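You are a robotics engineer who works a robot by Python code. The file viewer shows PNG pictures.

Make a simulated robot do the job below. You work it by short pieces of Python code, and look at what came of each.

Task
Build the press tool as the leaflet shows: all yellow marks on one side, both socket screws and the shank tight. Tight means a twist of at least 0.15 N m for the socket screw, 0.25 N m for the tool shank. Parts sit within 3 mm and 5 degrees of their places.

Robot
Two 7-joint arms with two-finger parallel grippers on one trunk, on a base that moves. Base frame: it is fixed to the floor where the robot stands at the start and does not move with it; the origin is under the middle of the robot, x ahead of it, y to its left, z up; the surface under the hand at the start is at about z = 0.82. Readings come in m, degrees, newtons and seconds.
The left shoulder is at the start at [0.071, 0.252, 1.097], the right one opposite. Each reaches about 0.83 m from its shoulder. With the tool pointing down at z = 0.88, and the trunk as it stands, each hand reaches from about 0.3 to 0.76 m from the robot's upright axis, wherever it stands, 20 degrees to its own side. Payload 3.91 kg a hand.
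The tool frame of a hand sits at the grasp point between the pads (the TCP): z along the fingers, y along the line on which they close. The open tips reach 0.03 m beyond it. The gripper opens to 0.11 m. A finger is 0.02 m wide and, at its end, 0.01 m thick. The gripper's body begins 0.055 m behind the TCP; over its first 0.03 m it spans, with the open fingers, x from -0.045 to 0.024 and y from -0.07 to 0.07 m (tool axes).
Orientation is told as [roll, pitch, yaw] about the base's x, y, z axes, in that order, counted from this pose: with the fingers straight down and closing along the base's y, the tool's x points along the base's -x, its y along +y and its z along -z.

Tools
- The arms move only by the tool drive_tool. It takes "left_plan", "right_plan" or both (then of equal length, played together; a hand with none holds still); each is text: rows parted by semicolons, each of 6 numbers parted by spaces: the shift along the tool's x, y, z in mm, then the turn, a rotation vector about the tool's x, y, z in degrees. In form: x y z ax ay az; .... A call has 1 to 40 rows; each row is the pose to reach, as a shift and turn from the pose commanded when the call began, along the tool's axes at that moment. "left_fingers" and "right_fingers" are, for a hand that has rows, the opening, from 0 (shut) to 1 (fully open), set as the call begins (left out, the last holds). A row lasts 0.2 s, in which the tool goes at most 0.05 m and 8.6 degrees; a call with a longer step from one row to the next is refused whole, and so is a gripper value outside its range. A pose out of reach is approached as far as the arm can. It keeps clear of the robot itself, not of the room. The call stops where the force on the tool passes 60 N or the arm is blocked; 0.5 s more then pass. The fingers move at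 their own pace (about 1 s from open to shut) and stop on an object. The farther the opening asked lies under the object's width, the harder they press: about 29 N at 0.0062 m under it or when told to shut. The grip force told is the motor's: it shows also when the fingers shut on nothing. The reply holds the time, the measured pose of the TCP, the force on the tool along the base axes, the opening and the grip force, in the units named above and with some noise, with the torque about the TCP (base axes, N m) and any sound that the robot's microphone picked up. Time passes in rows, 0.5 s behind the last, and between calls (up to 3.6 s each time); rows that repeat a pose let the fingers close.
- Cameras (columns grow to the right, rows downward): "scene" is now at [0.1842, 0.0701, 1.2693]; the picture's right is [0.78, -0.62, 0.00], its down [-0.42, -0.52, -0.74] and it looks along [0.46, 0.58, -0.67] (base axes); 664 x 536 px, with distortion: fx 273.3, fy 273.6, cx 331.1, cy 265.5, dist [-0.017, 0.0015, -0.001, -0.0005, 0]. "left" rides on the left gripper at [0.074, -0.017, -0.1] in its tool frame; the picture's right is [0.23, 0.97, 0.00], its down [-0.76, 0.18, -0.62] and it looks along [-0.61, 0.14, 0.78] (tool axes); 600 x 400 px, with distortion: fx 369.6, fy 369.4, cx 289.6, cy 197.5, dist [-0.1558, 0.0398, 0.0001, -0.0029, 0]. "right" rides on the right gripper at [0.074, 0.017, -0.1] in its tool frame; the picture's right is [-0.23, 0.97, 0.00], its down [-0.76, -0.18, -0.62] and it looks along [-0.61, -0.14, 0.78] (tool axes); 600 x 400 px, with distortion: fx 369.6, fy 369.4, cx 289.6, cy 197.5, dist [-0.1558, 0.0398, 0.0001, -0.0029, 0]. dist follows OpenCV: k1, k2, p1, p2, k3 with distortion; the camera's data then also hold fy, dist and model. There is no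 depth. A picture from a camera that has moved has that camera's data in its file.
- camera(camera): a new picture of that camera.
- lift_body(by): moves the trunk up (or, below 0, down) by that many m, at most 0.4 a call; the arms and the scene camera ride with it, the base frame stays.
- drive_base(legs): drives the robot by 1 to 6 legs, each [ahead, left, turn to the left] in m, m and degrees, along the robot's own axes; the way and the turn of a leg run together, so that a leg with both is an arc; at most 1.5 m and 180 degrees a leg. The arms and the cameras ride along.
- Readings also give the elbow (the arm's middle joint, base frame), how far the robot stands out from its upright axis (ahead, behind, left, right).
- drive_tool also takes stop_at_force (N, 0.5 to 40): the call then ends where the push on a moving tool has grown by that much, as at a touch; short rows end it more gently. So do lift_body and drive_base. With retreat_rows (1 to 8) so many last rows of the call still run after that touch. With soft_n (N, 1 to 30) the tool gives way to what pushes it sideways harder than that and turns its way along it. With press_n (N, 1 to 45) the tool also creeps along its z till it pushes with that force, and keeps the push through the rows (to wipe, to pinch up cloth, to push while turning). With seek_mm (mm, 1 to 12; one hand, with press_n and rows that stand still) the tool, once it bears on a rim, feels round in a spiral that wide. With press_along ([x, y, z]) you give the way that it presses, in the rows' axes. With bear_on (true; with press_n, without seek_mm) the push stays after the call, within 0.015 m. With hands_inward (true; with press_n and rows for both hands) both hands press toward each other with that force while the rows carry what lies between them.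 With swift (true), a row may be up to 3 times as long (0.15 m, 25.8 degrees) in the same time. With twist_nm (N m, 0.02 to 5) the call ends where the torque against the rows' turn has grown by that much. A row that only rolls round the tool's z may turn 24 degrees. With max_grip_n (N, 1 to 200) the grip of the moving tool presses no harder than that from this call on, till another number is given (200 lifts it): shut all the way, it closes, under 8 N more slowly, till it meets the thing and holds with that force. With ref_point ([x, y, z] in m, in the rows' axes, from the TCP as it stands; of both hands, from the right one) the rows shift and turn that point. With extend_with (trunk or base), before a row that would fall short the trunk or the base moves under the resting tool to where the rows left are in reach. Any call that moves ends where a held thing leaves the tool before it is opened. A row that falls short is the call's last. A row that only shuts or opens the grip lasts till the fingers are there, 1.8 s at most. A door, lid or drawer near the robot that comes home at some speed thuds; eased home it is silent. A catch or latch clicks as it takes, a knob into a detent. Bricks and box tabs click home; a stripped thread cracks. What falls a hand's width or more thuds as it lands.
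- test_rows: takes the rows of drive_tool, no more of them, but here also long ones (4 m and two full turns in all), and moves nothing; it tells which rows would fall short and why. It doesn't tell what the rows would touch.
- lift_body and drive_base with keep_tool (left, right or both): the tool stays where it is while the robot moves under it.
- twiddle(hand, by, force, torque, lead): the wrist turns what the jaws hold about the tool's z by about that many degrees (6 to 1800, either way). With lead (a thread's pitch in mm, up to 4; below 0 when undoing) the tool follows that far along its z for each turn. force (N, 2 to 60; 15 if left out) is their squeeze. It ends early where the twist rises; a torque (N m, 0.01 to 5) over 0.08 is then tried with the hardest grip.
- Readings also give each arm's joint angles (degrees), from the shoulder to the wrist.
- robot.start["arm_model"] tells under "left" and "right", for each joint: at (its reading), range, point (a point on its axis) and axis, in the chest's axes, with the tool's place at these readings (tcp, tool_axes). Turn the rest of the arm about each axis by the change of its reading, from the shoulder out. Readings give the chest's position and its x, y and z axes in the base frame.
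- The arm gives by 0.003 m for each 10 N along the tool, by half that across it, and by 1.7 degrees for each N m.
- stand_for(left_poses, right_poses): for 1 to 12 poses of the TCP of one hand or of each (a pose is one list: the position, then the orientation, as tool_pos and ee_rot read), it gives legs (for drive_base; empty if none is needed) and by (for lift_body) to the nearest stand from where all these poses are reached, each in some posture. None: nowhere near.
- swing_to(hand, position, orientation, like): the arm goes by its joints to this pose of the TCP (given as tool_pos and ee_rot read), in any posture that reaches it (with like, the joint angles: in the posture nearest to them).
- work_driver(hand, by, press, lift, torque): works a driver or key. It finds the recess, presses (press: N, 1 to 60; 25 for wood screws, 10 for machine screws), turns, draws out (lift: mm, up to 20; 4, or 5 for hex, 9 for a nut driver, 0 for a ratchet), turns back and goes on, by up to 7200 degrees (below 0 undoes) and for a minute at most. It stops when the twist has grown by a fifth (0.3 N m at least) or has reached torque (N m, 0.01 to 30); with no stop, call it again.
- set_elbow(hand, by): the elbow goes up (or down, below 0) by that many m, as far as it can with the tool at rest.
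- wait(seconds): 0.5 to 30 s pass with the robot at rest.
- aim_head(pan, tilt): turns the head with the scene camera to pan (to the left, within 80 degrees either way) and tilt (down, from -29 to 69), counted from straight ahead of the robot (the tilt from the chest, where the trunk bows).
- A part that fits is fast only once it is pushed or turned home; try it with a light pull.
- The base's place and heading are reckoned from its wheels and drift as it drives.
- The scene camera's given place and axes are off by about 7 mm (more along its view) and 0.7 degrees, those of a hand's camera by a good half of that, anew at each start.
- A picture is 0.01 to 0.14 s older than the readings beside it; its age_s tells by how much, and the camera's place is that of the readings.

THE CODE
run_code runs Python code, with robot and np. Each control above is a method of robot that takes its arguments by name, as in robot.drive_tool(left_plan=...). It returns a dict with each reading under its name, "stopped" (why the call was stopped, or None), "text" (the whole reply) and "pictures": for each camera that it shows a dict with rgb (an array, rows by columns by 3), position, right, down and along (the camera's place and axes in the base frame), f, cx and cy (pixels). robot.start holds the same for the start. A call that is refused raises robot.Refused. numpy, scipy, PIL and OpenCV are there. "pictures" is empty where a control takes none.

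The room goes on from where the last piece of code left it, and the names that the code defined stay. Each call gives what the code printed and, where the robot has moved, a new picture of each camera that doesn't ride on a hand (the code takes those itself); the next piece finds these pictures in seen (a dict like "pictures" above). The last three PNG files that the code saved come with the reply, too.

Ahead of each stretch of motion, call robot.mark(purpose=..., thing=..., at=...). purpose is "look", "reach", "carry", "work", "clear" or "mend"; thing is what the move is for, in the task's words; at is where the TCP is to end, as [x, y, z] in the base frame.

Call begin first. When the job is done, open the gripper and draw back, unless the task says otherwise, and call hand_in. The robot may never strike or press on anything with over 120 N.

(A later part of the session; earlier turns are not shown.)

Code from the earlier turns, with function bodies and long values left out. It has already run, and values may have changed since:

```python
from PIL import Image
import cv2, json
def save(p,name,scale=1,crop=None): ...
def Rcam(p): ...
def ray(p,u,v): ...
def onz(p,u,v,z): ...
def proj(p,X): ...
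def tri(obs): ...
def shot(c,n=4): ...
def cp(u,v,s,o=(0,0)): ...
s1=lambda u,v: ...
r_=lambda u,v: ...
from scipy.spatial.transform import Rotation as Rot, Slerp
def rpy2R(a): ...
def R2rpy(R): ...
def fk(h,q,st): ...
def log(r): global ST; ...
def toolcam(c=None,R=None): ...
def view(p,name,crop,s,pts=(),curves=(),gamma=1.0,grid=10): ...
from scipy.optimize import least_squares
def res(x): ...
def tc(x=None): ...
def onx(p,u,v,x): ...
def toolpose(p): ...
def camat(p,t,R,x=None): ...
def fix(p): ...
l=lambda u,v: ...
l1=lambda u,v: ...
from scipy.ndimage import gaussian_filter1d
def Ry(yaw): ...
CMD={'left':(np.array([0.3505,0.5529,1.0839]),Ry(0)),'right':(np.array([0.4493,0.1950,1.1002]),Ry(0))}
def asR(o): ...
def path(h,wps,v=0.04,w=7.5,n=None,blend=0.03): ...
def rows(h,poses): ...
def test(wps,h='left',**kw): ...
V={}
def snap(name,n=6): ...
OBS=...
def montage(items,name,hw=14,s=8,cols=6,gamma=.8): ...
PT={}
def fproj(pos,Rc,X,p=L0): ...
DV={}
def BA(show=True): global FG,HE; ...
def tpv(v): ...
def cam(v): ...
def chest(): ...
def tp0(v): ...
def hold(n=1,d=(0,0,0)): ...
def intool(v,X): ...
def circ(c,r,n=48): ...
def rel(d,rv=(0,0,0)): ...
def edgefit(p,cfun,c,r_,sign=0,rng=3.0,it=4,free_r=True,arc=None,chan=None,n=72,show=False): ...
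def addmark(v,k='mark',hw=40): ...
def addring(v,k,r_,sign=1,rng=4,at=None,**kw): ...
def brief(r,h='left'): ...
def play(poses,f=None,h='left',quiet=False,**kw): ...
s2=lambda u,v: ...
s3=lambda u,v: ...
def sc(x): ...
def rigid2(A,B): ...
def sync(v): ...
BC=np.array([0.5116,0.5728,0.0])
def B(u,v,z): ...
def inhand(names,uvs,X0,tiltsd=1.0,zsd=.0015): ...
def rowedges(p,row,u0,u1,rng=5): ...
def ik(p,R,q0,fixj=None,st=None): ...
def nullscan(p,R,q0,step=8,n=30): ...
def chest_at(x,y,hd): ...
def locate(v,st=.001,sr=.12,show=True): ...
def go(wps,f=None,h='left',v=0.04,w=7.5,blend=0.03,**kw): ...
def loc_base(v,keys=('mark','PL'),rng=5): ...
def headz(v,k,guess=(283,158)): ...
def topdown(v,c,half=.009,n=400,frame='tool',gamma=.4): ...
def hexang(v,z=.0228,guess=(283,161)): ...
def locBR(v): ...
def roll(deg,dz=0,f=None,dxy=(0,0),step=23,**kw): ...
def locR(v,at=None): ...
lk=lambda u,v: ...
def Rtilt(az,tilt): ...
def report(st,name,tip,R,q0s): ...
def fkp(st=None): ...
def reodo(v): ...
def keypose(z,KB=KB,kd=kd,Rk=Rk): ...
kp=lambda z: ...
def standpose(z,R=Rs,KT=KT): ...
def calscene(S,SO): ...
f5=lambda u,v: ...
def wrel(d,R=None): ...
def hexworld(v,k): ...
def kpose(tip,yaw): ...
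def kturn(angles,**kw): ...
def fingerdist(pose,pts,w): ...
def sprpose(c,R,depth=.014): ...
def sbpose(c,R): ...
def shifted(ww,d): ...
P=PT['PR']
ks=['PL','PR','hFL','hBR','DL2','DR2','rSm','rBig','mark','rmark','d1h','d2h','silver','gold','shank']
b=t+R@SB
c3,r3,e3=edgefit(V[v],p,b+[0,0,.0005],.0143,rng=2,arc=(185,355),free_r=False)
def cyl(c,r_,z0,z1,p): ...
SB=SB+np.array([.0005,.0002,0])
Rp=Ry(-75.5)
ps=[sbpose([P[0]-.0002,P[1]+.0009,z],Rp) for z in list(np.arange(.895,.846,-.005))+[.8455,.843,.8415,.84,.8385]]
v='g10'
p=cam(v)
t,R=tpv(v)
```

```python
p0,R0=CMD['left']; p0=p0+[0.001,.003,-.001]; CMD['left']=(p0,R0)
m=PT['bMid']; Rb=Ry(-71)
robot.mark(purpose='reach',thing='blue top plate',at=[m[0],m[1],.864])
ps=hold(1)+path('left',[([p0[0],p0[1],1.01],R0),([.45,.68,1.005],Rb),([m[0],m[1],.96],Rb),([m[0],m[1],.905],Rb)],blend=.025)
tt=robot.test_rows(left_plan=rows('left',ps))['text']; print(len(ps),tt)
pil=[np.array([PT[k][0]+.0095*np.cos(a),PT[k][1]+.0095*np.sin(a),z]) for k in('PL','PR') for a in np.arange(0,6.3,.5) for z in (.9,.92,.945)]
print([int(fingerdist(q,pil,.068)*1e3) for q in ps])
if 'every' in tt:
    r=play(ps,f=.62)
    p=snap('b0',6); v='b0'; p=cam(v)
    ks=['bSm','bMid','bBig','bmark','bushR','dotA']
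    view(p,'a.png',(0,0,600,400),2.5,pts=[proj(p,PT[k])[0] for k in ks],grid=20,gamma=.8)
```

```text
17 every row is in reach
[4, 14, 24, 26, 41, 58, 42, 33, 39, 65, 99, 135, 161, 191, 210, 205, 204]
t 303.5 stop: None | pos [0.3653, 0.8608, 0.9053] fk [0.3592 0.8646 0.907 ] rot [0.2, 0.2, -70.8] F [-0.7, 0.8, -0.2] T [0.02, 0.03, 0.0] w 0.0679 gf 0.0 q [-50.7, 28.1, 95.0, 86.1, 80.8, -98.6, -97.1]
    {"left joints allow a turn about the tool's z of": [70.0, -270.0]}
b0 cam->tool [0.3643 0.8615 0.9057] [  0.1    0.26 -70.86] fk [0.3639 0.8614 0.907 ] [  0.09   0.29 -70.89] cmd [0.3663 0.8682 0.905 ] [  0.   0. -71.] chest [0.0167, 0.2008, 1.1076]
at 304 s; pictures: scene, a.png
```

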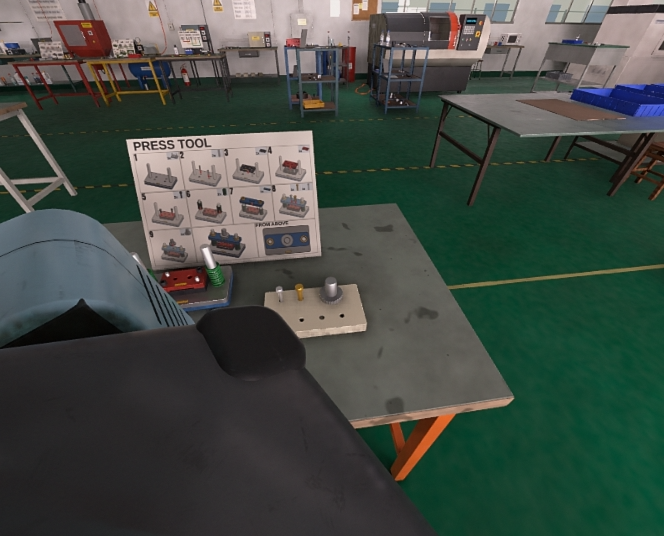

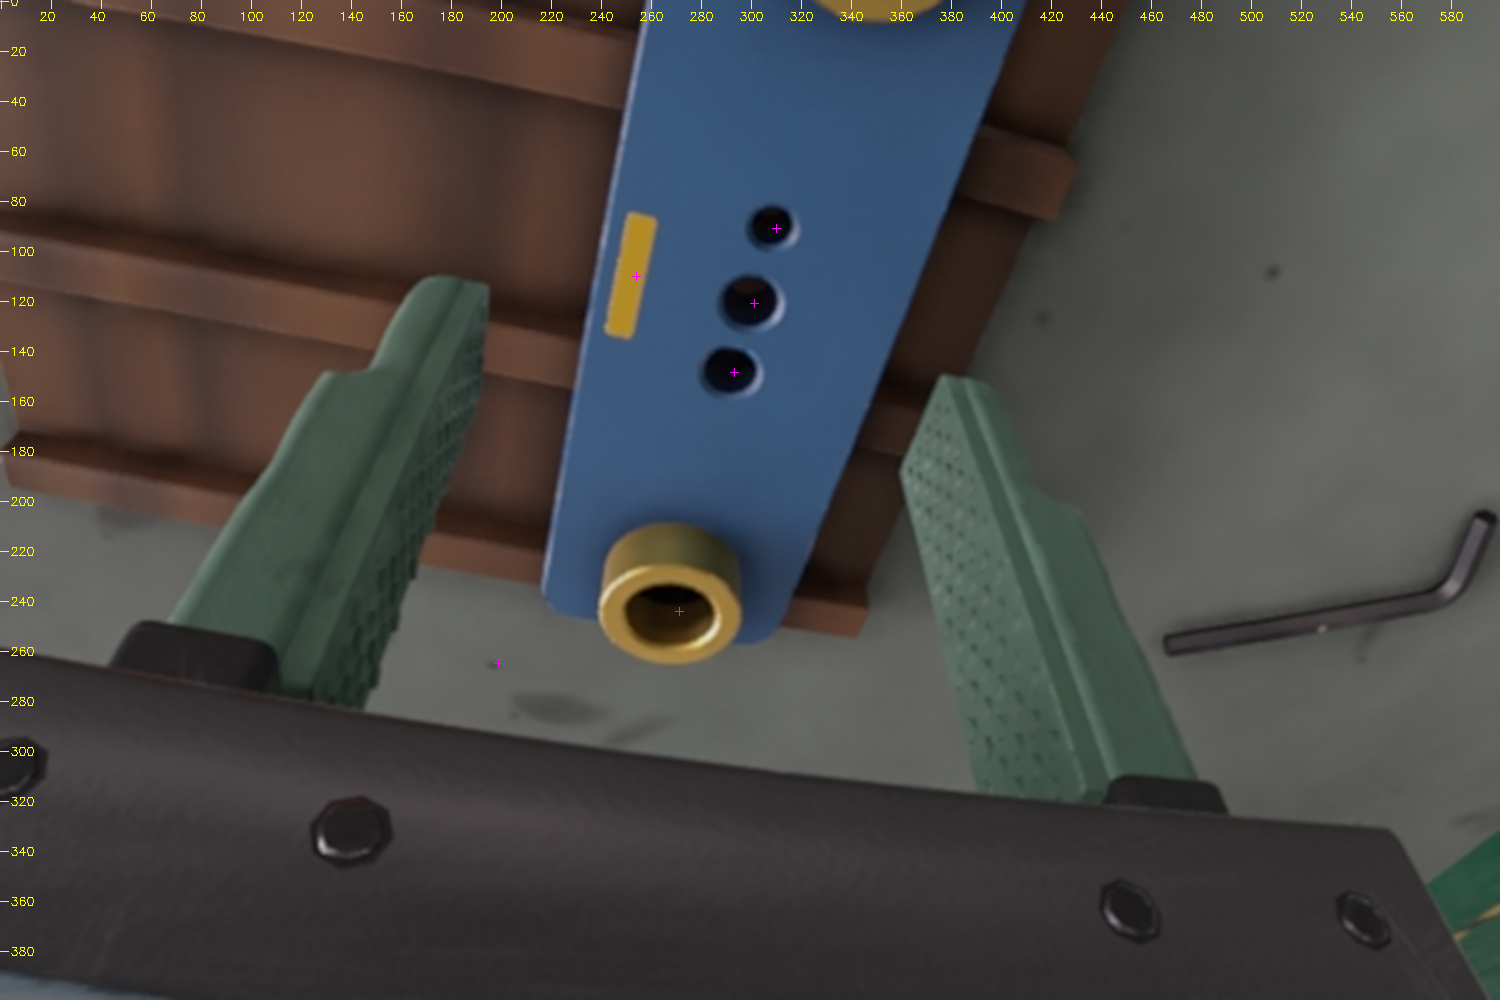

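```python
v='b0'
addring(v,'bSm',.005,at=cp(773,228,2.5),rng=2); addring(v,'bMid',.0064,at=cp(751,302,2.5),rng=2); addring(v,'bBig',.0066,at=cp(731,372,2.5),rng=2); addmark(v,'bmark',35)
addring(v,'bushR',.015,at=cp(670,613,2.5),rng=2,arc=(0,180))
OBS[v]['dotA']=cp(493,664,2.5)
locate(v,.002,.25); t,R=tpv(v); p=cam(v); print(t,R2rpy(R))
from scipy.ndimage import map_coordinates
def plateedges(v,z,rows_,ul,ur):
    p=cam(v); im=p['rgb'].astype(float); bl=im[...,2]-im[...,0]; out=[]
    for f,s in ((ul,1),(ur,-1)):
        E=[]
        for y in rows_:
            xs=f(y)+np.arange(-6,6,.1); pr=map_coordinates(bl,[np.full_like(xs,y),xs],order=3); g=s*np.gradient(gaussian_filter1d(pr,6)); E.append(onz(p,xs[g.argmax()],y,z)[:2])
        E=np.array(E); c=E.mean(0); d=np.linalg.svd(E-c)[2][0]; d*=np.sign(d[1]); out.append((c,d,np.degrees(np.arctan2(d[1],d[0]))-90,np.std((E-c)@[d[1],-d[0]])*1e3))
    return out
o=plateedges(v,.849,np.arange(10,225,3),lambda y:257.5-y*.172,lambda y:409-y*.379); print(o)
n=np.array([o[0][1][1],-o[0][1][0]]); print('width',(o[1][0]-o[0][0])@n,'mid off',(PT['bMid'][:2]-(o[0][0]+o[1][0])/2)@n)
print('bush',intool(v,PT['bushR']),np.linalg.norm((PT['bushR']-PT['bMid'])[:2]))
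print(edgefit(V[v],p,PT['bushR'],.0100,rng=2,sign=1))
print('key',onz(p,*cp(1168,646,2.5),.824),onz(p,*cp(1455,597,2.5),.824))
```

```text
b0 bSm [307.1   90.75] r 4.07 e 0.28
b0 bMid [298.67 121.19] r 5.59 e 0.18
b0 bBig [293.92 149.88] r 6.6 e 0.52
b0 bmark [251.7  109.63]
b0 bushR [266.9  244.82] r 14.18 e 0.24
locate b0 [ 1.33  0.39 -0.67] [-0.04  0.37  0.31] {'bSm': [0.8, 0.3], 'bMid': [0.5, -0.1], 'bBig': [-2.8, -0.8], 'bmark': [0.2, 0.4], 'bushR': [1.6, 0.1], 'dotA': [-0.3, -0.1]}
[0.3605 0.865  0.9063] [ -0.2765   0.3867 -69.9567]
[(array([0.3423, 0.8517]), array([-0.3237,  0.9462]), np.float64(18.888214277698737), np.float64(0.10018218089674258)), (array([0.3909, 0.8836]), array([-0.3252,  0.9456]), np.float64(18.977855169677312), np.float64(0.07023771013685849))]
width 0.056350316732335454 mid off -6.0516784579527047e-05
bush [-0.0677  0.0062  0.0444] 0.06837865289231711
(array([0.3891, 0.8029, 0.8614]), np.float64(0.009630394776508972), 0.09714104906809198)
key [0.5375 0.8354 0.824 ] [0.6032 0.8988 0.824 ]
at 304 s; pictures: none, as the robot has not moved
```

```python
CMD['left']=tpv('b0'); Rb=Ry(-71.07)
r=go([([m[0],m[1],.888],Rb),([m[0],m[1],.861],Rb)],v=.015,blend=.005)
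p=snap('b1',6); v='b1'; DV[v]=DV['b0']; p=cam(v)
view(p,'a.png',(0,0,600,400),2.5,pts=[proj(p,PT[k])[0] for k in ks],grid=20,gamma=.8)
print(tpv(v)[0],R2rpy(tpv(v)[1]),intool(v,m))
```

```text
t 305.1 stop: None | pos [0.3722, 0.8654, 0.8606] fk [0.366  0.8681 0.8605] rot [0.0, -0.2, -71.9] F [0.2, 0.7, -0.4] T [-0.02, 0.0, -0.01] w 0.0679 gf 0.1 q [-46.8, 28.9, 89.3, 83.3, 78.2, -94.3, -99.4]
    {"left joints allow a turn about the tool's z of": [70.0, -280.0]}
b1 cam->tool [0.3721 0.8651 0.8608] [  0.1   -0.23 -71.86] fk [0.3708 0.8648 0.8605] [  0.02  -0.36 -71.92] cmd [0.3663 0.8682 0.861 ] [  0.     0.   -71.07] chest [0.0168, 0.2008, 1.1076]
[0.3674 0.8685 0.8599] [ -0.3436  -0.27   -70.9817] [ 0.0001 -0.001   0.0109]
at 305 s; pictures: scene, a.png
```

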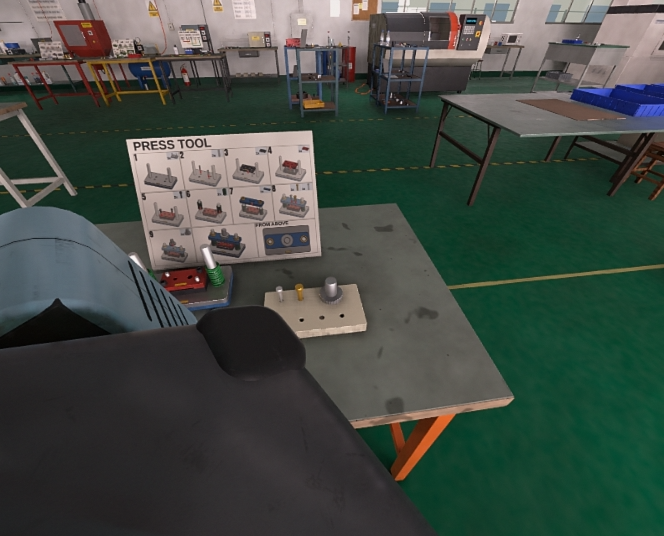

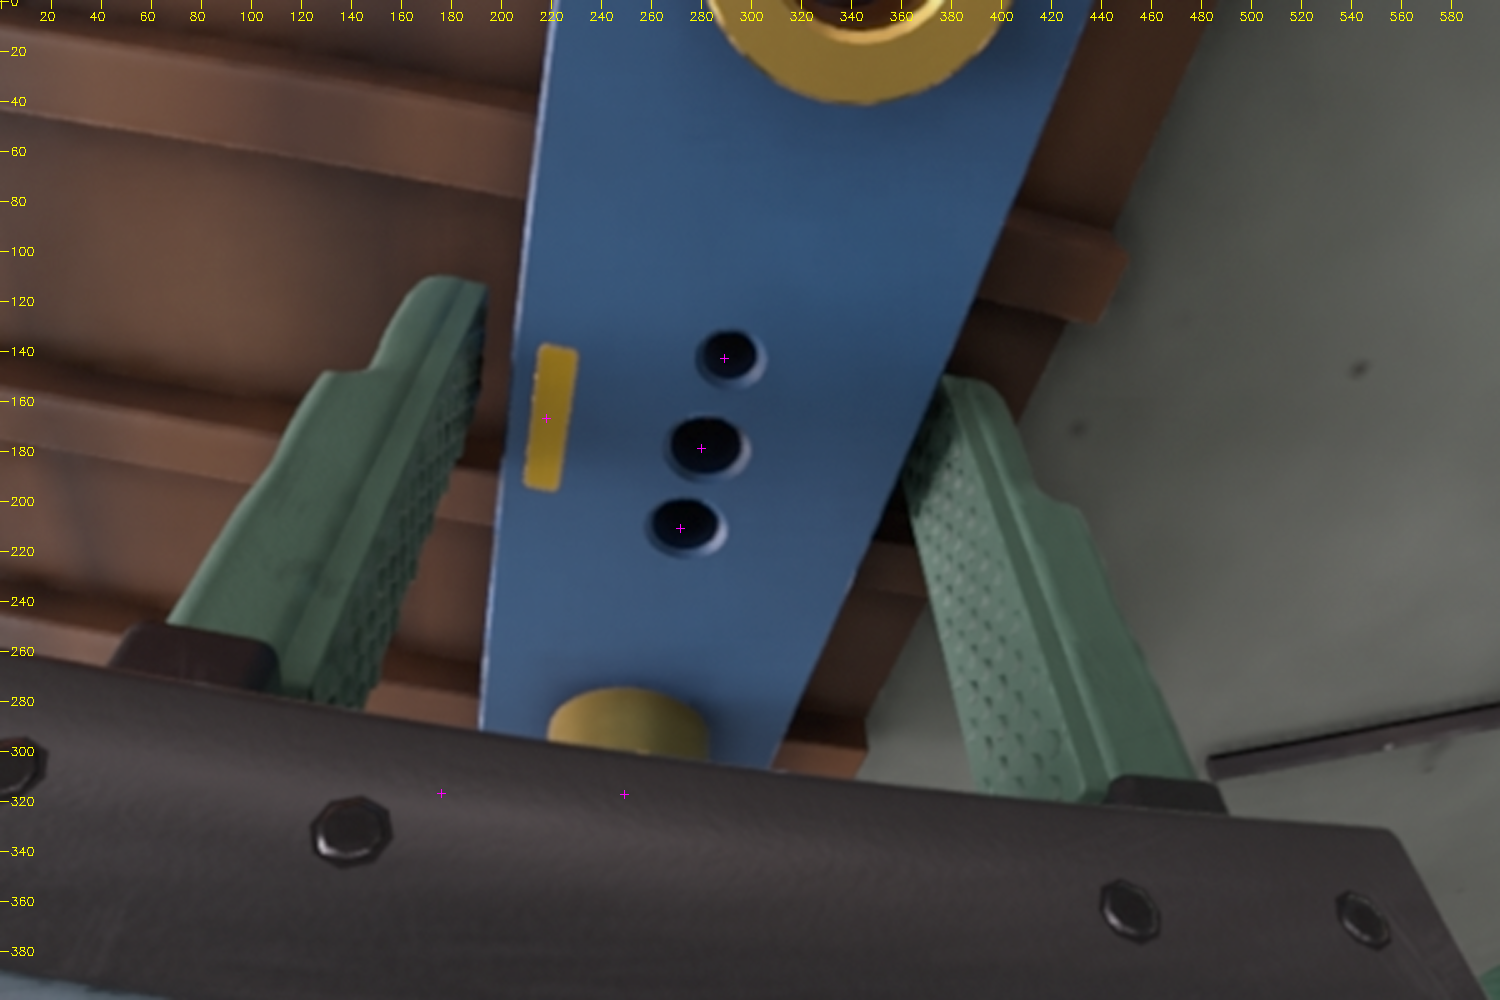

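```python
r=play(hold(1),f=0)
p=snap('b2',6); DV['b2']=DV['b0']
robot.mark(purpose='carry',thing='blue top plate',at=[BC[0],BC[1],.92])
r=play([wrel([0,0,z]) for z in (3,9,18,26,30)])
p=snap('b3',6); DV['b3']=DV['b0']
Image.fromarray(np.hstack([view(cam(v),None,(150,0,450,330),2.6,grid=20,gamma=.8) for v in ('b2','b3')])).save('a.png')
```

```text
t 306.0 stop: None | pos [0.371, 0.8645, 0.8604] fk [0.3658 0.8686 0.8614] rot [0.0, -0.3, -72.2] F [-0.2, 1.3, 0.8] T [-0.01, 0.03, 0.02] w 0.0558 gf 29.6 q [-46.9, 28.9, 89.4, 83.3, 78.2, -94.3, -99.8]
    {'left_mean force': [0.18, -0.09, -0.02], 'right_mean force': [0.01, 0.19, -0.04], "left joints allow a turn about the tool's z of": [70.0, -280.0]}
b2 cam->tool [0.371  0.8656 0.8593] [  0.02  -0.23 -72.21] fk [0.3706 0.8652 0.8614] [  0.07  -0.27 -72.3 ] cmd [0.3663 0.8682 0.861 ] [  0.     0.   -71.07] chest [0.0167, 0.2008, 1.1076]
t 308.1 stop: None | pos [0.3706, 0.8649, 0.8901] fk [0.3665 0.8679 0.8905] rot [0.0, -0.4, -72.2] F [-0.4, 0.1, -12.3] T [-0.02, 0.0, 0.01] w 0.0558 gf 29.3 q [-49.6, 29.1, 93.1, 84.1, 80.4, -97.1, -99.2]
    {"left joints allow a turn about the tool's z of": [70.0, -270.0]}
b3 cam->tool [0.372  0.8638 0.8902] [ -0.    -0.3  -72.21] fk [0.3713 0.8646 0.8905] [  0.02  -0.37 -72.25] cmd [0.3663 0.8682 0.891 ] [  0.     0.   -71.07] chest [0.0184, 0.2011, 1.1067]
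at 308 s; pictures: scene, a.png
```

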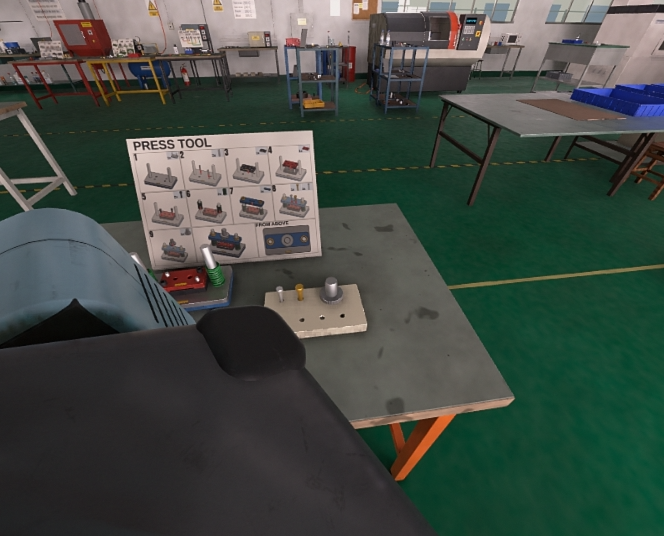

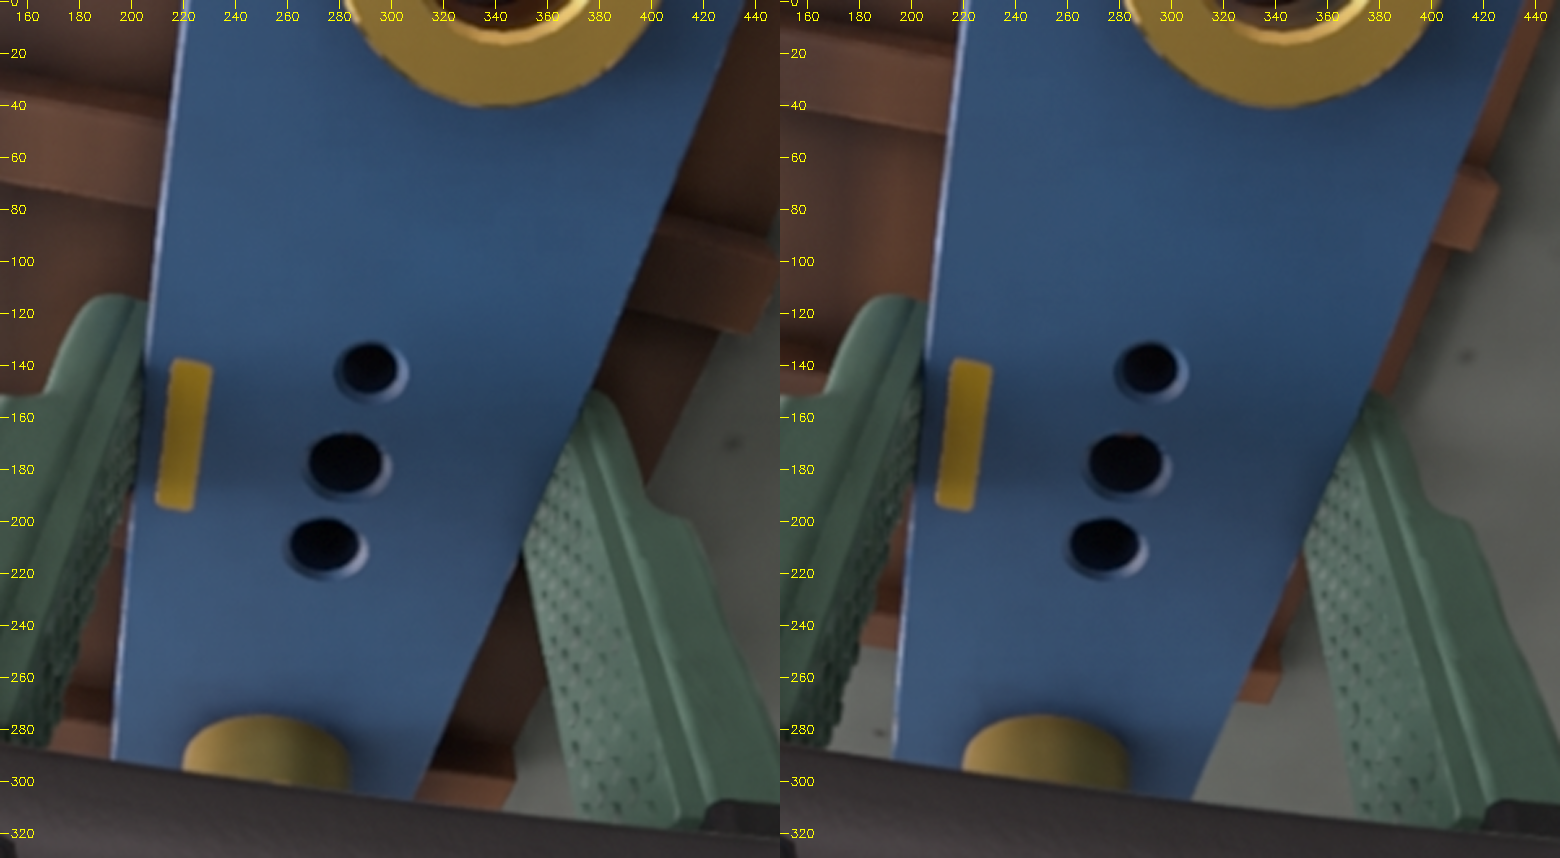

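```python
T_=tc(); v='b3'
def ring_tool(v,uv,z,r_,**kw):
    c0=onz(T_,*uv,z) if len(uv)==2 else np.array(uv); return edgefit(V[v],T_,c0,r_,**kw)
def edges_tool(v,z,rows_,ul,ur):
    im=V[v]['rgb'].astype(float); bl=im[...,2]-im[...,0]; out=[]
    for f,s in ((ul,1),(ur,-1)):
        E=[]
        for y in rows_:
            xs=f(y)+np.arange(-6,6,.1); pr=map_coordinates(bl,[np.full_like(xs,y),xs],order=3); g=s*np.gradient(gaussian_filter1d(pr,6)); E.append(onz(T_,xs[g.argmax()],y,z)[:2])
        E=np.array(E); k=np.polyfit(E[:,0],E[:,1],1); out.append((round(np.degrees(k[0]),2),round(k[1]*1e3,2)))
    return out
for zt in (.0105,.0115,.0125):
    a=ring_tool(v,[.068,0,zt-.012],0,.0142,rng=4,arc=(25,160)); b=ring_tool(v,a[0],0,.0095,rng=3,arc=(45,140),sign=-1)
    mm=ring_tool(v,cp(346,463,2.6,(150,0)),zt+.001,.005,rng=2,sign=1,arc=(-10,190)); s_=ring_tool(v,cp(370,368,2.6,(150,0)),zt+.001,.0037,rng=2,sign=1,arc=(-10,190)); g_=ring_tool(v,cp(325,545,2.6,(150,0)),zt+.001,.005,rng=2,sign=1,arc=(-10,190))
    br=ring_tool(v,[-.0683,0,zt],0,.0142,rng=4,arc=(200,340),free_r=False)
    print(zt,[((x[0][:2]*1e3).round(2).tolist(),round(x[1]*1e3,2)) for x in (a,b,s_,mm,g_,br)],edges_tool(v,zt,np.r_[np.arange(5,105,3),np.arange(235,285,3)],lambda y:219.5-y*.095,lambda y:435-y*.412))
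BC2=(PT['PL']+PT['PR'])/2; d=PT['PL']-PT['PR']; yawB=np.degrees(np.arctan2(d[1],d[0]))-180; print(BC2,yawB,np.linalg.norm(d))
p0,R0=CMD['left']
r=go([([p0[0]+.005,p0[1]-.01,.95],R0),([.41,.78,1.0],R0),([BC2[0]-.008,BC2[1]+.016,1.0],yawB),([BC2[0],BC2[1],.987],yawB)],v=.025,blend=.04)
p=snap('b4',8); v='b4'; p=cam(v)
ks=['PL','PR','hFL','hBR','DL2','DR2','mark','rmark','d1h','d2h','silver','dotB']
view(p,'a.png',(0,0,600,400),2.5,pts=[proj(p,PT[k])[0] for k in ks],grid=20,gamma=.8)
```

```text
0.0105 [([68.01, -0.23], np.float64(15.34)), ([67.05, 0.33], np.float64(8.45)), ([15.17, -0.25], np.float64(3.49)), ([0.35, -0.23], np.float64(4.98)), ([-14.47, -0.16], np.float64(5.03)), ([-66.68, -0.21], 14.2)] [(np.float64(-0.32), np.float64(-28.11)), (np.float64(-0.13), np.float64(27.43))]
0.0115 [([67.95, -0.07], np.float64(15.51)), ([66.97, 0.49], np.float64(8.55)), ([14.6, -0.12], np.float64(3.52)), ([-0.36, -0.09], np.float64(5.03)), ([-15.31, -0.03], np.float64(5.09)), ([-67.88, -0.11], 14.2)] [(np.float64(-0.32), np.float64(-28.24)), (np.float64(-0.13), np.float64(27.83))]
0.0125 [([67.9, 0.06], np.float64(15.69)), ([66.9, 0.65], np.float64(8.65)), ([14.04, 0.02], np.float64(3.56)), ([-1.07, 0.04], np.float64(5.07)), ([-16.15, 0.11], np.float64(5.14)), ([-69.09, -0.0], 14.2)] [(np.float64(-0.32), np.float64(-28.38)), (np.float64(-0.13), np.float64(28.23))]
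[0.5113 0.5725 0.9451] -68.41433644875099 0.13657122565254037
t 312.3 stop: None | pos [0.5105, 0.5658, 0.987] fk [0.5097 0.5713 0.9884] rot [0.2, -0.1, -69.3] F [0.1, 0.2, -12.4] T [-0.01, 0.01, 0.05] w 0.0558 gf 29.3 q [-58.0, 53.6, 104.5, 119.6, 96.9, -104.3, -34.7]
    {"left joints allow a turn about the tool's z of": [130.0, -200.0]}
b4 cam->tool [0.5108 0.5668 0.9883] [  0.17  -0.03 -69.24] fk [0.5112 0.5664 0.9884] [  0.23  -0.13 -69.28] cmd [0.5113 0.5725 0.987 ] [  0.     0.   -68.41] chest [0.0185, 0.2007, 1.1067]
at 312 s; pictures: scene, a.png
```

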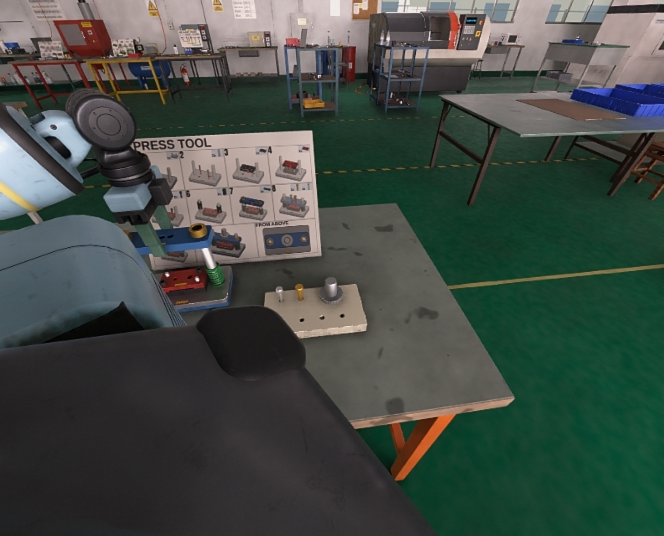

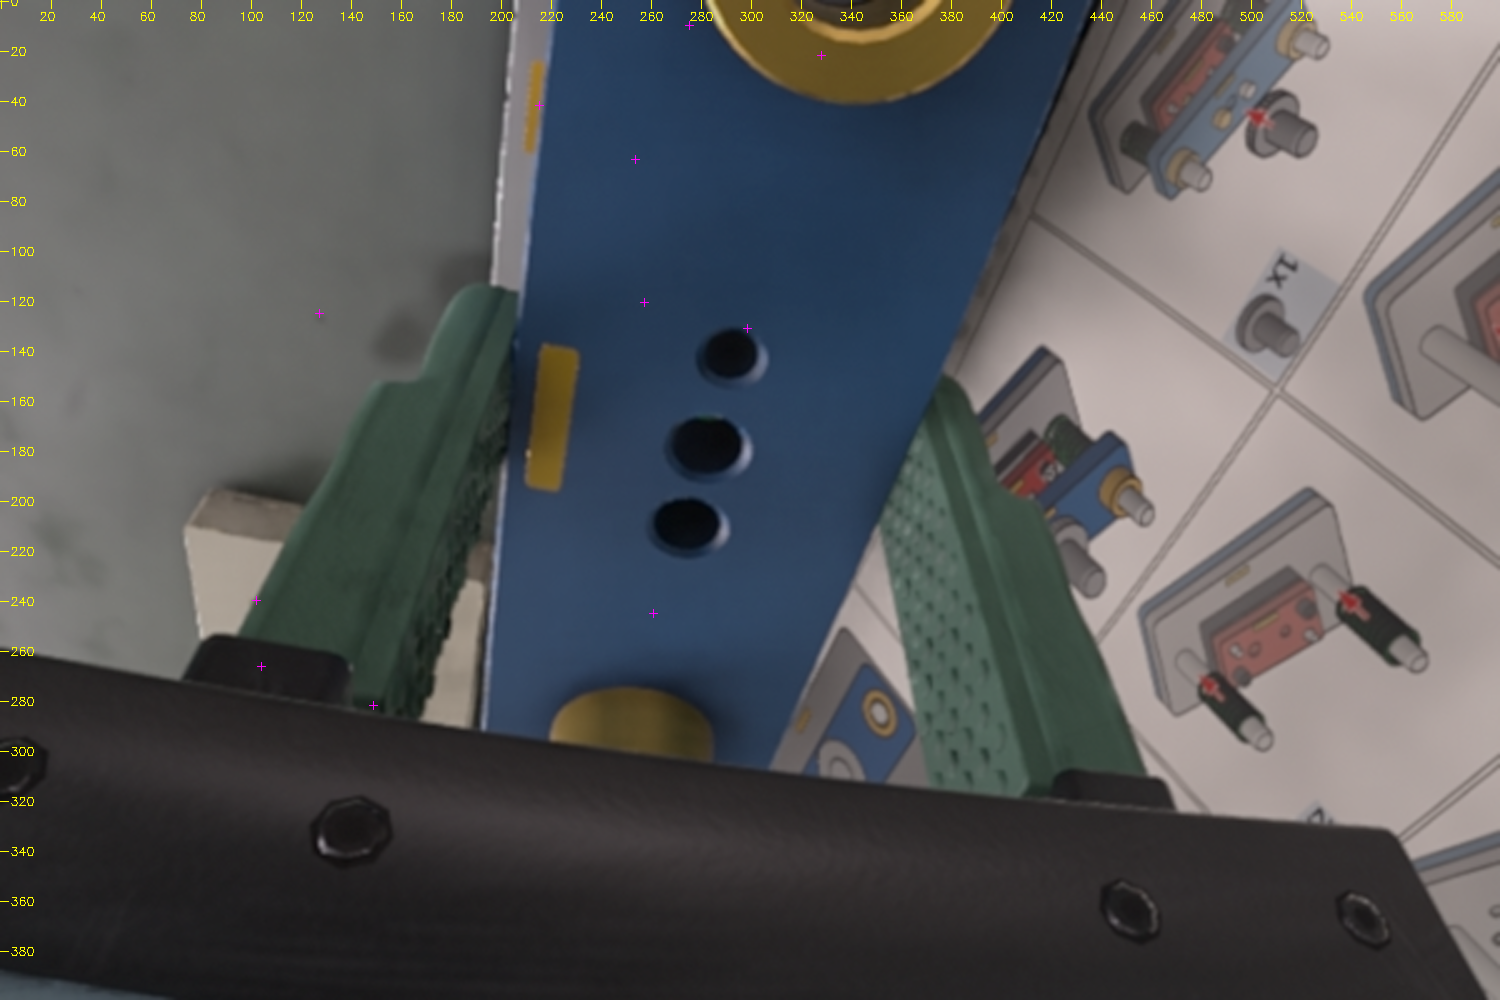

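```python
v='g4'
addring(v,'PL',.0065,sign=0,at=cp(559,242,2),rng=2,free_r=False); addring(v,'PR',.0079,sign=0,at=cp(595,598,2),rng=2,free_r=False)
addring(v,'DL2',.0035,sign=-1,at=cp(616,236,2),rng=2,arc=(-20,200),free_r=False); addring(v,'DR2',.0035,sign=-1,at=cp(555,396,2),rng=2,arc=(-20,200),free_r=False)
addring(v,'hBR',.0032,sign=1,at=cp(621,396,2),rng=2); addmark(v,'rmark',18)
locate(v,.002,.25)
v='g9'; DV.pop(v)
addring(v,'d1h',.0042,sign=0,at=cp(258,550,2.5),rng=2); addring(v,'d2h',.0042,sign=0,at=cp(276,633,2.5),rng=2)
addring(v,'hBR',.0032,sign=1,at=cp(803,75,2.5),rng=2); addring(v,'DR2',.0037,sign=-1,at=cp(667,55,2.5),rng=2,arc=(-20,200),free_r=False); addring(v,'PR',.0079,sign=0,at=cp(707,412,2.5),rng=2,arc=(0,180))
locate(v,.002,.25)
# leaflet plane
F0=np.array([.559,.7065,.8205]); e1=np.array([.70-.559,.307-.7065,0]); e1/=np.linalg.norm(e1); bk=np.array([-e1[1],e1[0],0]); e2=bk*np.sin(np.radians(30))+np.array([0,0,np.cos(np.radians(30))])
def leaf(v,res=.0005):
    s,h=np.meshgrid(np.arange(0,.30,res),np.arange(.2,0,-res)); X=F0+s[...,None]*e1+h[...,None]*e2
    q=proj(cam(v),X.reshape(-1,3)).reshape(*s.shape,2).astype(np.float32)
    return cv2.remap(np.clip(V[v]['rgb'],0,255).astype(np.uint8),q[...,0],q[...,1],cv2.INTER_CUBIC),q
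LF={v:leaf(v) for v in ('g4','b4','g8','y14')}
Image.fromarray(np.vstack([np.hstack([LF['g4'][0],LF['b4'][0]]),np.hstack([LF['g8'][0],LF['y14'][0]])])).save('a.png')
```

```text
g4 PL [279.33 122.08] r 6.5 e 0.31
g4 PR [297.04 299.28] r 7.9 e 0.2
g4 DL2 [307.53 118.11] r 3.5 e 0.11
g4 DR2 [276.94 197.95] r 3.5 e 0.1
g4 hBR [310.21 198.24] r 2.91 e 0.1
g4 rmark [261.99 158.8 ]
locate g4 [-0.16  0.5   0.51] [-0.02 -0.13 -0.36] {'PL': [0.1, -0.0], 'PR': [-0.4, 0.2], 'DL2': [0.1, 0.2], 'DR2': [-0.2, 0.0], 'hBR': [0.6, -0.2], 'rmark': [-0.3, -0.2]}
g9 d1h [102.73 219.66] r 4.38 e 0.1
g9 d2h [109.8  253.18] r 4.23 e 0.09
g9 hBR [320.68  30.13] r 3.09 e 0.11
g9 DR2 [266.16  21.87] r 3.7 e 0.11
g9 PR [282.48 163.78] r 8.68 e 0.21
locate g9 [ 1.49 -0.05  0.93] [ 0.22  0.15 -0.35] {'d1h': [-0.1, 0.1], 'd2h': [-0.1, -0.1], 'hBR': [0.0, 0.2], 'DR2': [0.1, -0.4], 'PR': [0.0, 0.3]}
at 312 s; pictures: a.png
```

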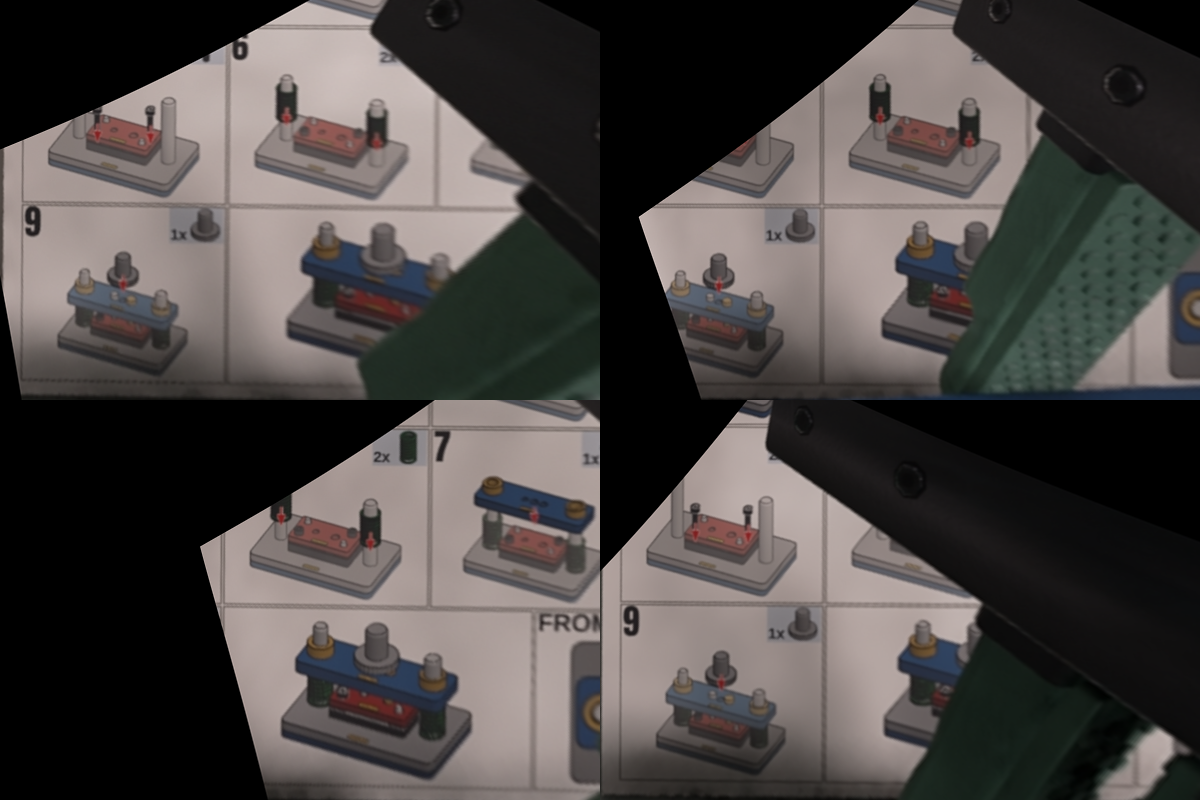

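```python
vs=['g4','b4','g8','g9','y14','y15','g2']
for v in vs: LF[v]=leaf(v)
def gray(im): g=im.astype(np.float32).mean(2); return g-cv2.GaussianBlur(g,(0,0),6)
G={v:gray(LF[v][0]) for v in vs}
def tmatch(ref,xy,v,h=13,s=12):
    x,y=xy; T=G[ref][y-h:y+h+1,x-h:x+h+1]
    if min(x,y)<h+s: return None
    W=G[v][y-h-s:y+h+s+1,x-h-s:x+h+s+1]
    if W.shape!=(2*(h+s)+1,)*2: return None
    c=cv2.matchTemplate(W,T,cv2.TM_CCOEFF_NORMED); j,i=np.unravel_index(c.argmax(),c.shape)
    if c.max()<.9 or not(0<i<2*s and 0<j<2*s): return None
    dx=(c[j,i-1]-c[j,i+1])/(2*(c[j,i-1]-2*c[j,i]+c[j,i+1])); dy=(c[j-1,i]-c[j+1,i])/(2*(c[j-1,i]-2*c[j,i]+c[j+1,i]))
    X,Y=x+i-s+dx,y+j-s+dy
    return tuple(float(map_coordinates(LF[v][1][...,k],[[Y],[X]],order=1)[0]) for k in (0,1))
feat=[(118,280),(157,305),(198,228),(176,234),(222,206),(280,116),(369,140),(369,108),(320,240),(297,268),(287,322),(250,160),(398,160),(365,192),(163,158),(176,335),(160,190),(340,140)]
LO={i:{v:tmatch('b4',xy,v) for v in vs} for i,xy in enumerate(feat)}
LO={i:{v:q for v,q in o.items() if q} for i,o in LO.items()}
OBS['b4']={}
for i,o in LO.items():
    ob=[(cam(v),*q) for v,q in o.items() if v!='b4']
    if len(ob)>=3:
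        X,e=tri(ob); print(i,X.round(4),list(o),e); PT['lf%d'%i]=X
        if 'g8' in o or 'g9' in o: OBS['b4']['lf%d'%i]=o['b4']
Image.fromarray(np.hstack([view(cam('b4'),None,(100,0,240,230),4,grid=20,gamma=.7),view(cam('g8'),None,(80,0,220,230),4,grid=20,gamma=.7),view(cam('y14'),None,(0,70,140,300),4,grid=20,gamma=.7)])).save('a.png')
DV.pop('b4',None); locate('b4',.002,.25); t,R=tpv('b4'); print(t,R2rpy(R))
```

```text
0 [0.6057 0.6598 0.8761] ['g4', 'b4', 'y14', 'y15', 'g2'] [np.float64(0.4), np.float64(0.0), np.float64(0.1), np.float64(0.4)]
1 [0.606  0.6397 0.8657] ['g4', 'b4', 'y14', 'y15', 'g2'] [np.float64(0.4), np.float64(0.1), np.float64(0.1), np.float64(0.5)]
2 [0.6304 0.6268 0.8985] ['g4', 'b4', 'y14', 'y15', 'g2'] [np.float64(0.4), np.float64(0.1), np.float64(0.1), np.float64(0.4)]
3 [0.6255 0.6365 0.8959] ['g4', 'b4', 'y14', 'y15', 'g2'] [np.float64(0.4), np.float64(0.1), np.float64(0.2), np.float64(0.3)]
4 [0.6392 0.6175 0.9079] ['g4', 'b4', 'y14', 'y15', 'g2'] [np.float64(0.4), np.float64(0.1), np.float64(0.1), np.float64(0.3)]
6 [0.6785 0.554  0.9357] ['g4', 'b4', 'g8', 'g2'] [np.float64(0.3), np.float64(0.2), np.float64(0.3)]
7 [0.6859 0.5566 0.9494] ['g4', 'b4', 'g8', 'g2'] [np.float64(0.3), np.float64(0.2), np.float64(0.4)]
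8 [0.6474 0.5691 0.8933] ['g4', 'b4', 'g8', 'g9', 'y14', 'y15', 'g2'] [np.float64(0.4), np.float64(0.1), np.float64(0.7), np.float64(0.3), np.float64(0.2), np.float64(0.5)]
9 [0.637  0.5776 0.8815] ['g4', 'b4', 'g8', 'g9', 'y14', 'y15', 'g2'] [np.float64(0.3), np.float64(0.2), np.float64(0.7), np.float64(0.4), np.float64(0.2), np.float64(0.5)]
10 [0.6229 0.5781 0.8587] ['g4', 'b4', 'g8', 'g9', 'y14', 'y15', 'g2'] [np.float64(0.2), np.float64(0.2), np.float64(0.6), np.float64(0.3), np.float64(0.1), np.float64(0.5)]
11 [0.655  0.6079 0.927 ] ['g4', 'b4', 'g8', 'y14', 'y15', 'g2'] [np.float64(0.4), np.float64(0.4), np.float64(0.2), np.float64(0.3), np.float64(0.4)]
12 [0.6782 0.5391 0.9279] ['g4', 'b4', 'g8', 'g9', 'g2'] [np.float64(0.3), np.float64(0.1), np.float64(0.7), np.float64(0.6)]
13 [0.6658 0.5519 0.9139] ['g4', 'b4', 'g8', 'g9', 'g2'] [np.float64(0.3), np.float64(0.0), np.float64(0.6), np.float64(0.6)]
14 [0.641  0.6487 0.9282] ['g4', 'b4', 'y14', 'y15', 'g2'] [np.float64(0.4), np.float64(0.1), np.float64(0.1), np.float64(0.4)]
15 [0.6021 0.6285 0.8529] ['g4', 'b4', 'y14', 'y15', 'g2'] [np.float64(0.4), np.float64(0.1), np.float64(0.1), np.float64(0.4)]
16 [0.6331 0.6475 0.9147] ['g4', 'b4', 'y14', 'y15', 'g2'] [np.float64(0.4), np.float64(0.1), np.float64(0.1), np.float64(0.3)]
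17 [0.6741 0.5674 0.9355] ['g4', 'b4', 'g8', 'g2'] [np.float64(0.4), np.float64(0.3), np.float64(0.4)]
locate b4 [ 0.01 -0.68 -0.02] [ 0.18 -0.18 -0.26] {'lf6': [-0.3, -0.0], 'lf7': [-0.2, -0.1], 'lf8': [0.2, -0.0], 'lf9': [0.1, -0.1], 'lf10': [0.3, -0.1], 'lf11': [0.0, -0.2], 'lf12': [0.1, 0.5], 'lf13': [0.0, 0.2], 'lf17': [-0.3, -0.1]}
[0.5097 0.5706 0.9884] [  0.4637  -0.0313 -68.9191]
at 312 s; pictures: a.png
```

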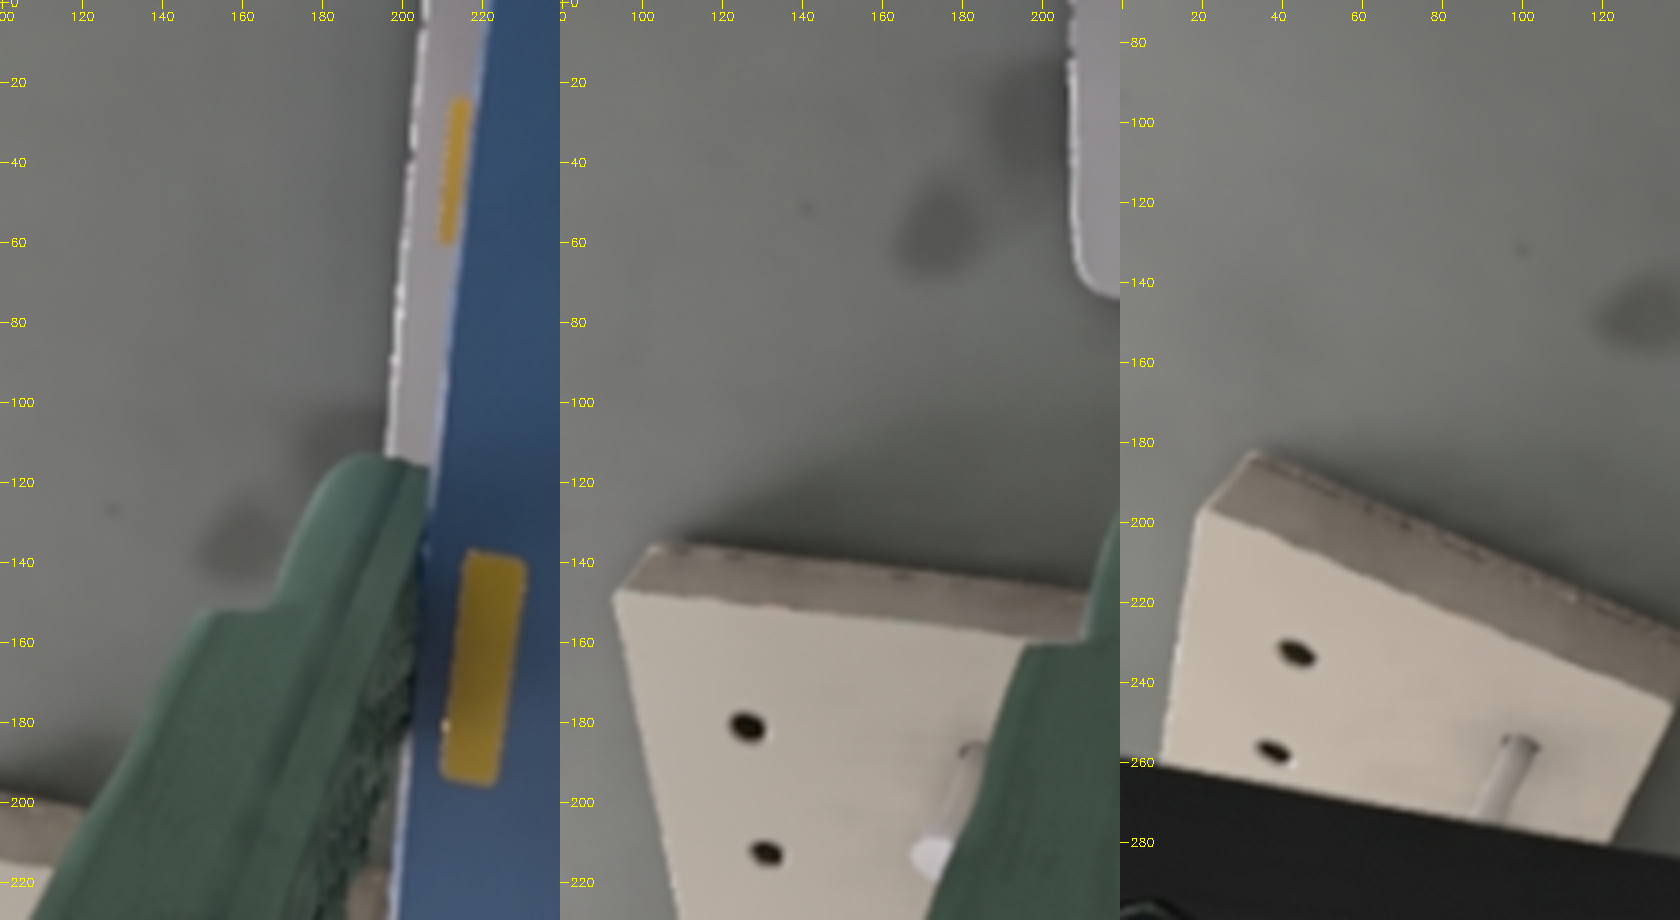

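```python
OB2={v:{k:q for k,q in OBS[v].items() if not k.startswith('lf') and k!='hFL'} for v in vs}
for i,o in LO.items():
    if 'lf%d'%i in PT:
        for v,q in o.items(): OB2[v]['lf%d'%i]=q
for v,q in (('b4',(127.5,126.8)),('g8',(141.2,51.7)),('y14',(100,131.8))): OB2[v]['dotC']=q
PT['dotC']=onz(cam('g8'),141.2,51.7,.8208)
ks_=sorted({k for v in vs for k in OB2[v]}); 
def fj(x):
    D=x[:6*len(vs)].reshape(-1,6); dP=dict(zip(ks_,x[6*len(vs):].reshape(-1,3))); out=[]
    for v,d in zip(vs,D):
        t,R=TP0[v]; kk=list(OB2[v]); out.append(((proj(camat(V[v],t+d[:3],Rot.from_rotvec(d[3:]).as_matrix()@R),np.array([PT[k]+dP[k] for k in kk]))-np.array([OB2[v][k] for k in kk]))/.3).ravel())
        out.append(np.r_[d[:2]/.002,d[2]/.0008,d[3:5]/np.radians(.12),d[5]/np.radians(.4)])
    for k in ks_: out.append(dP[k]/(.01 if k.startswith('lf') else np.array([.01,.01,.0003]) if k=='dotC' else .0003))
    return np.concatenate(out)
TP0={v:tp0(v) for v in vs}
s=least_squares(fj,np.zeros(6*len(vs)+3*len(ks_)),x_scale=1e-3,loss='soft_l1'); D=s.x[:6*len(vs)].reshape(-1,6); dP=dict(zip(ks_,s.x[6*len(vs):].reshape(-1,3)))
for v,d in zip(vs,D): print(v,(d[:3]*1e3).round(2),np.degrees(d[3:]).round(2)); DV[v]=d
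print({k:(dP[k]*1e3).round(2) for k in ks_ if not k.startswith('lf')},np.abs(s.fun).max())
for k in ks_: PT[k]=PT[k]+dP[k]
t,R=tpv('b4'); print(t,R2rpy(R))
BL_=np.array([.0679,-.00025,.0275]); BR_=np.array([-.0686,-.00005,.0275])
print('L',(t+R@BL_-PT['PL'])*1e3,'R',(t+R@BR_-PT['PR'])*1e3)
p=cam('b4'); print(proj(p,PT['mark']))
```

```text
g4 [-0.03  0.49  0.42] [-0.05 -0.   -0.34]
b4 [ 0.26  0.2  -0.05] [ 0.02 -0.01 -0.6 ]
g8 [ 1.42  0.2  -0.11] [-0.1   0.06 -0.35]
g9 [ 1.81 -0.24 -0.31] [ 0.07  0.34 -0.34]
y14 [1.15 0.22 0.38] [ 0.03 -0.08 -0.42]
y15 [1.56 0.02 0.86] [-0.05 -0.08 -0.29]
g2 [ 0.42 -0.82  0.23] [ 0.01 -0.05 -0.27]
{'DL2': array([-0.29,  0.04, -0.13]), 'DR2': array([ 0.01, -0.29, -0.09]), 'PL': array([-0.03,  0.06,  0.12]), 'PR': array([-0.03,  0.46, -0.06]), 'd1h': array([ 0.12,  0.07, -0.13]), 'd2h': array([ 0.11, -0.02,  0.01]), 'dotC': array([-0.04, -0.32,  0.04]), 'hBR': array([-0.36, -0.12,  0.02]), 'mark': array([ 0.06,  0.01, -0.02]), 'rmark': array([ 0.11, -0.1 ,  0.06])} 2.7932698291582145
[0.51   0.5715 0.9884] [  0.245   -0.1187 -69.2574]
L [-0.2947 -1.2421 15.5167] R [-2.0127 -2.2368 15.9558]
[[214.52   42.494]]
at 312 s; pictures: none, as the robot has not moved
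```

```python
CMD['left']=tpv('b4')
BC2=(PT['PL']+PT['PR'])/2; d=PT['PL']-PT['PR']; yawB=np.degrees(np.arctan2(d[1],d[0]))-180-0.08
Rl=rpy2R([0.03,-0.27,yawB]); MB=(BL_+BR_)/2
def bpose(z,dxy=(0,0),R=None):
    R=Rl if R is None else R
    return (np.array([BC2[0]+dxy[0]/1e3,BC2[1]+dxy[1]/1e3,z])-R@MB,R)
t,R=bpose(.945); print('L',(t+R@BL_-PT['PL'])*1e3,'R',(t+R@BR_-PT['PR'])*1e3)
r=play([bpose(z) for z in (.957,.953,.950,.9475,.9455,.9435,.9415,.9395,.937,.934,.930,.926)],stop_at_force=8)
p=snap('b5',4); DV['b5']=DV['b4']; t,R=tpv('b5'); print('L',(t+R@BL_-PT['PL'])*1e3,'R',(t+R@BR_-PT['PR'])*1e3)
view(cam('b5'),'a.png',(0,0,600,400),2,grid=20,gamma=.8)
```

```text
L [-0.0593  0.1367 -0.5304] R [ 0.0593 -0.1367  0.2629]
t 315.1 stop: None | pos [0.5114, 0.5671, 0.9549] fk [0.5107 0.5736 0.9556] rot [0.1, -0.5, -68.8] F [-2.3, -0.4, -10.6] T [-0.04, 0.08, -0.04] w 0.0558 gf 29.0 q [-53.5, 52.6, 97.2, 120.3, 93.1, -102.1, -35.2]
    {"left joints allow a turn about the tool's z of": [130.0, -200.0]}
b5 cam->tool [0.5128 0.5667 0.9541] [ -0.04  -0.29 -68.83] fk [0.5123 0.5687 0.9556] [ -0.04  -0.37 -68.89] cmd [0.5112 0.5733 0.9535] [  0.03  -0.27 -68.43] chest [0.0193, 0.201, 1.1043]
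L [  0.1951   0.765  -17.5815] R [ -0.6542   0.1171 -16.5757]
at 315 s; pictures: scene, a.png
```

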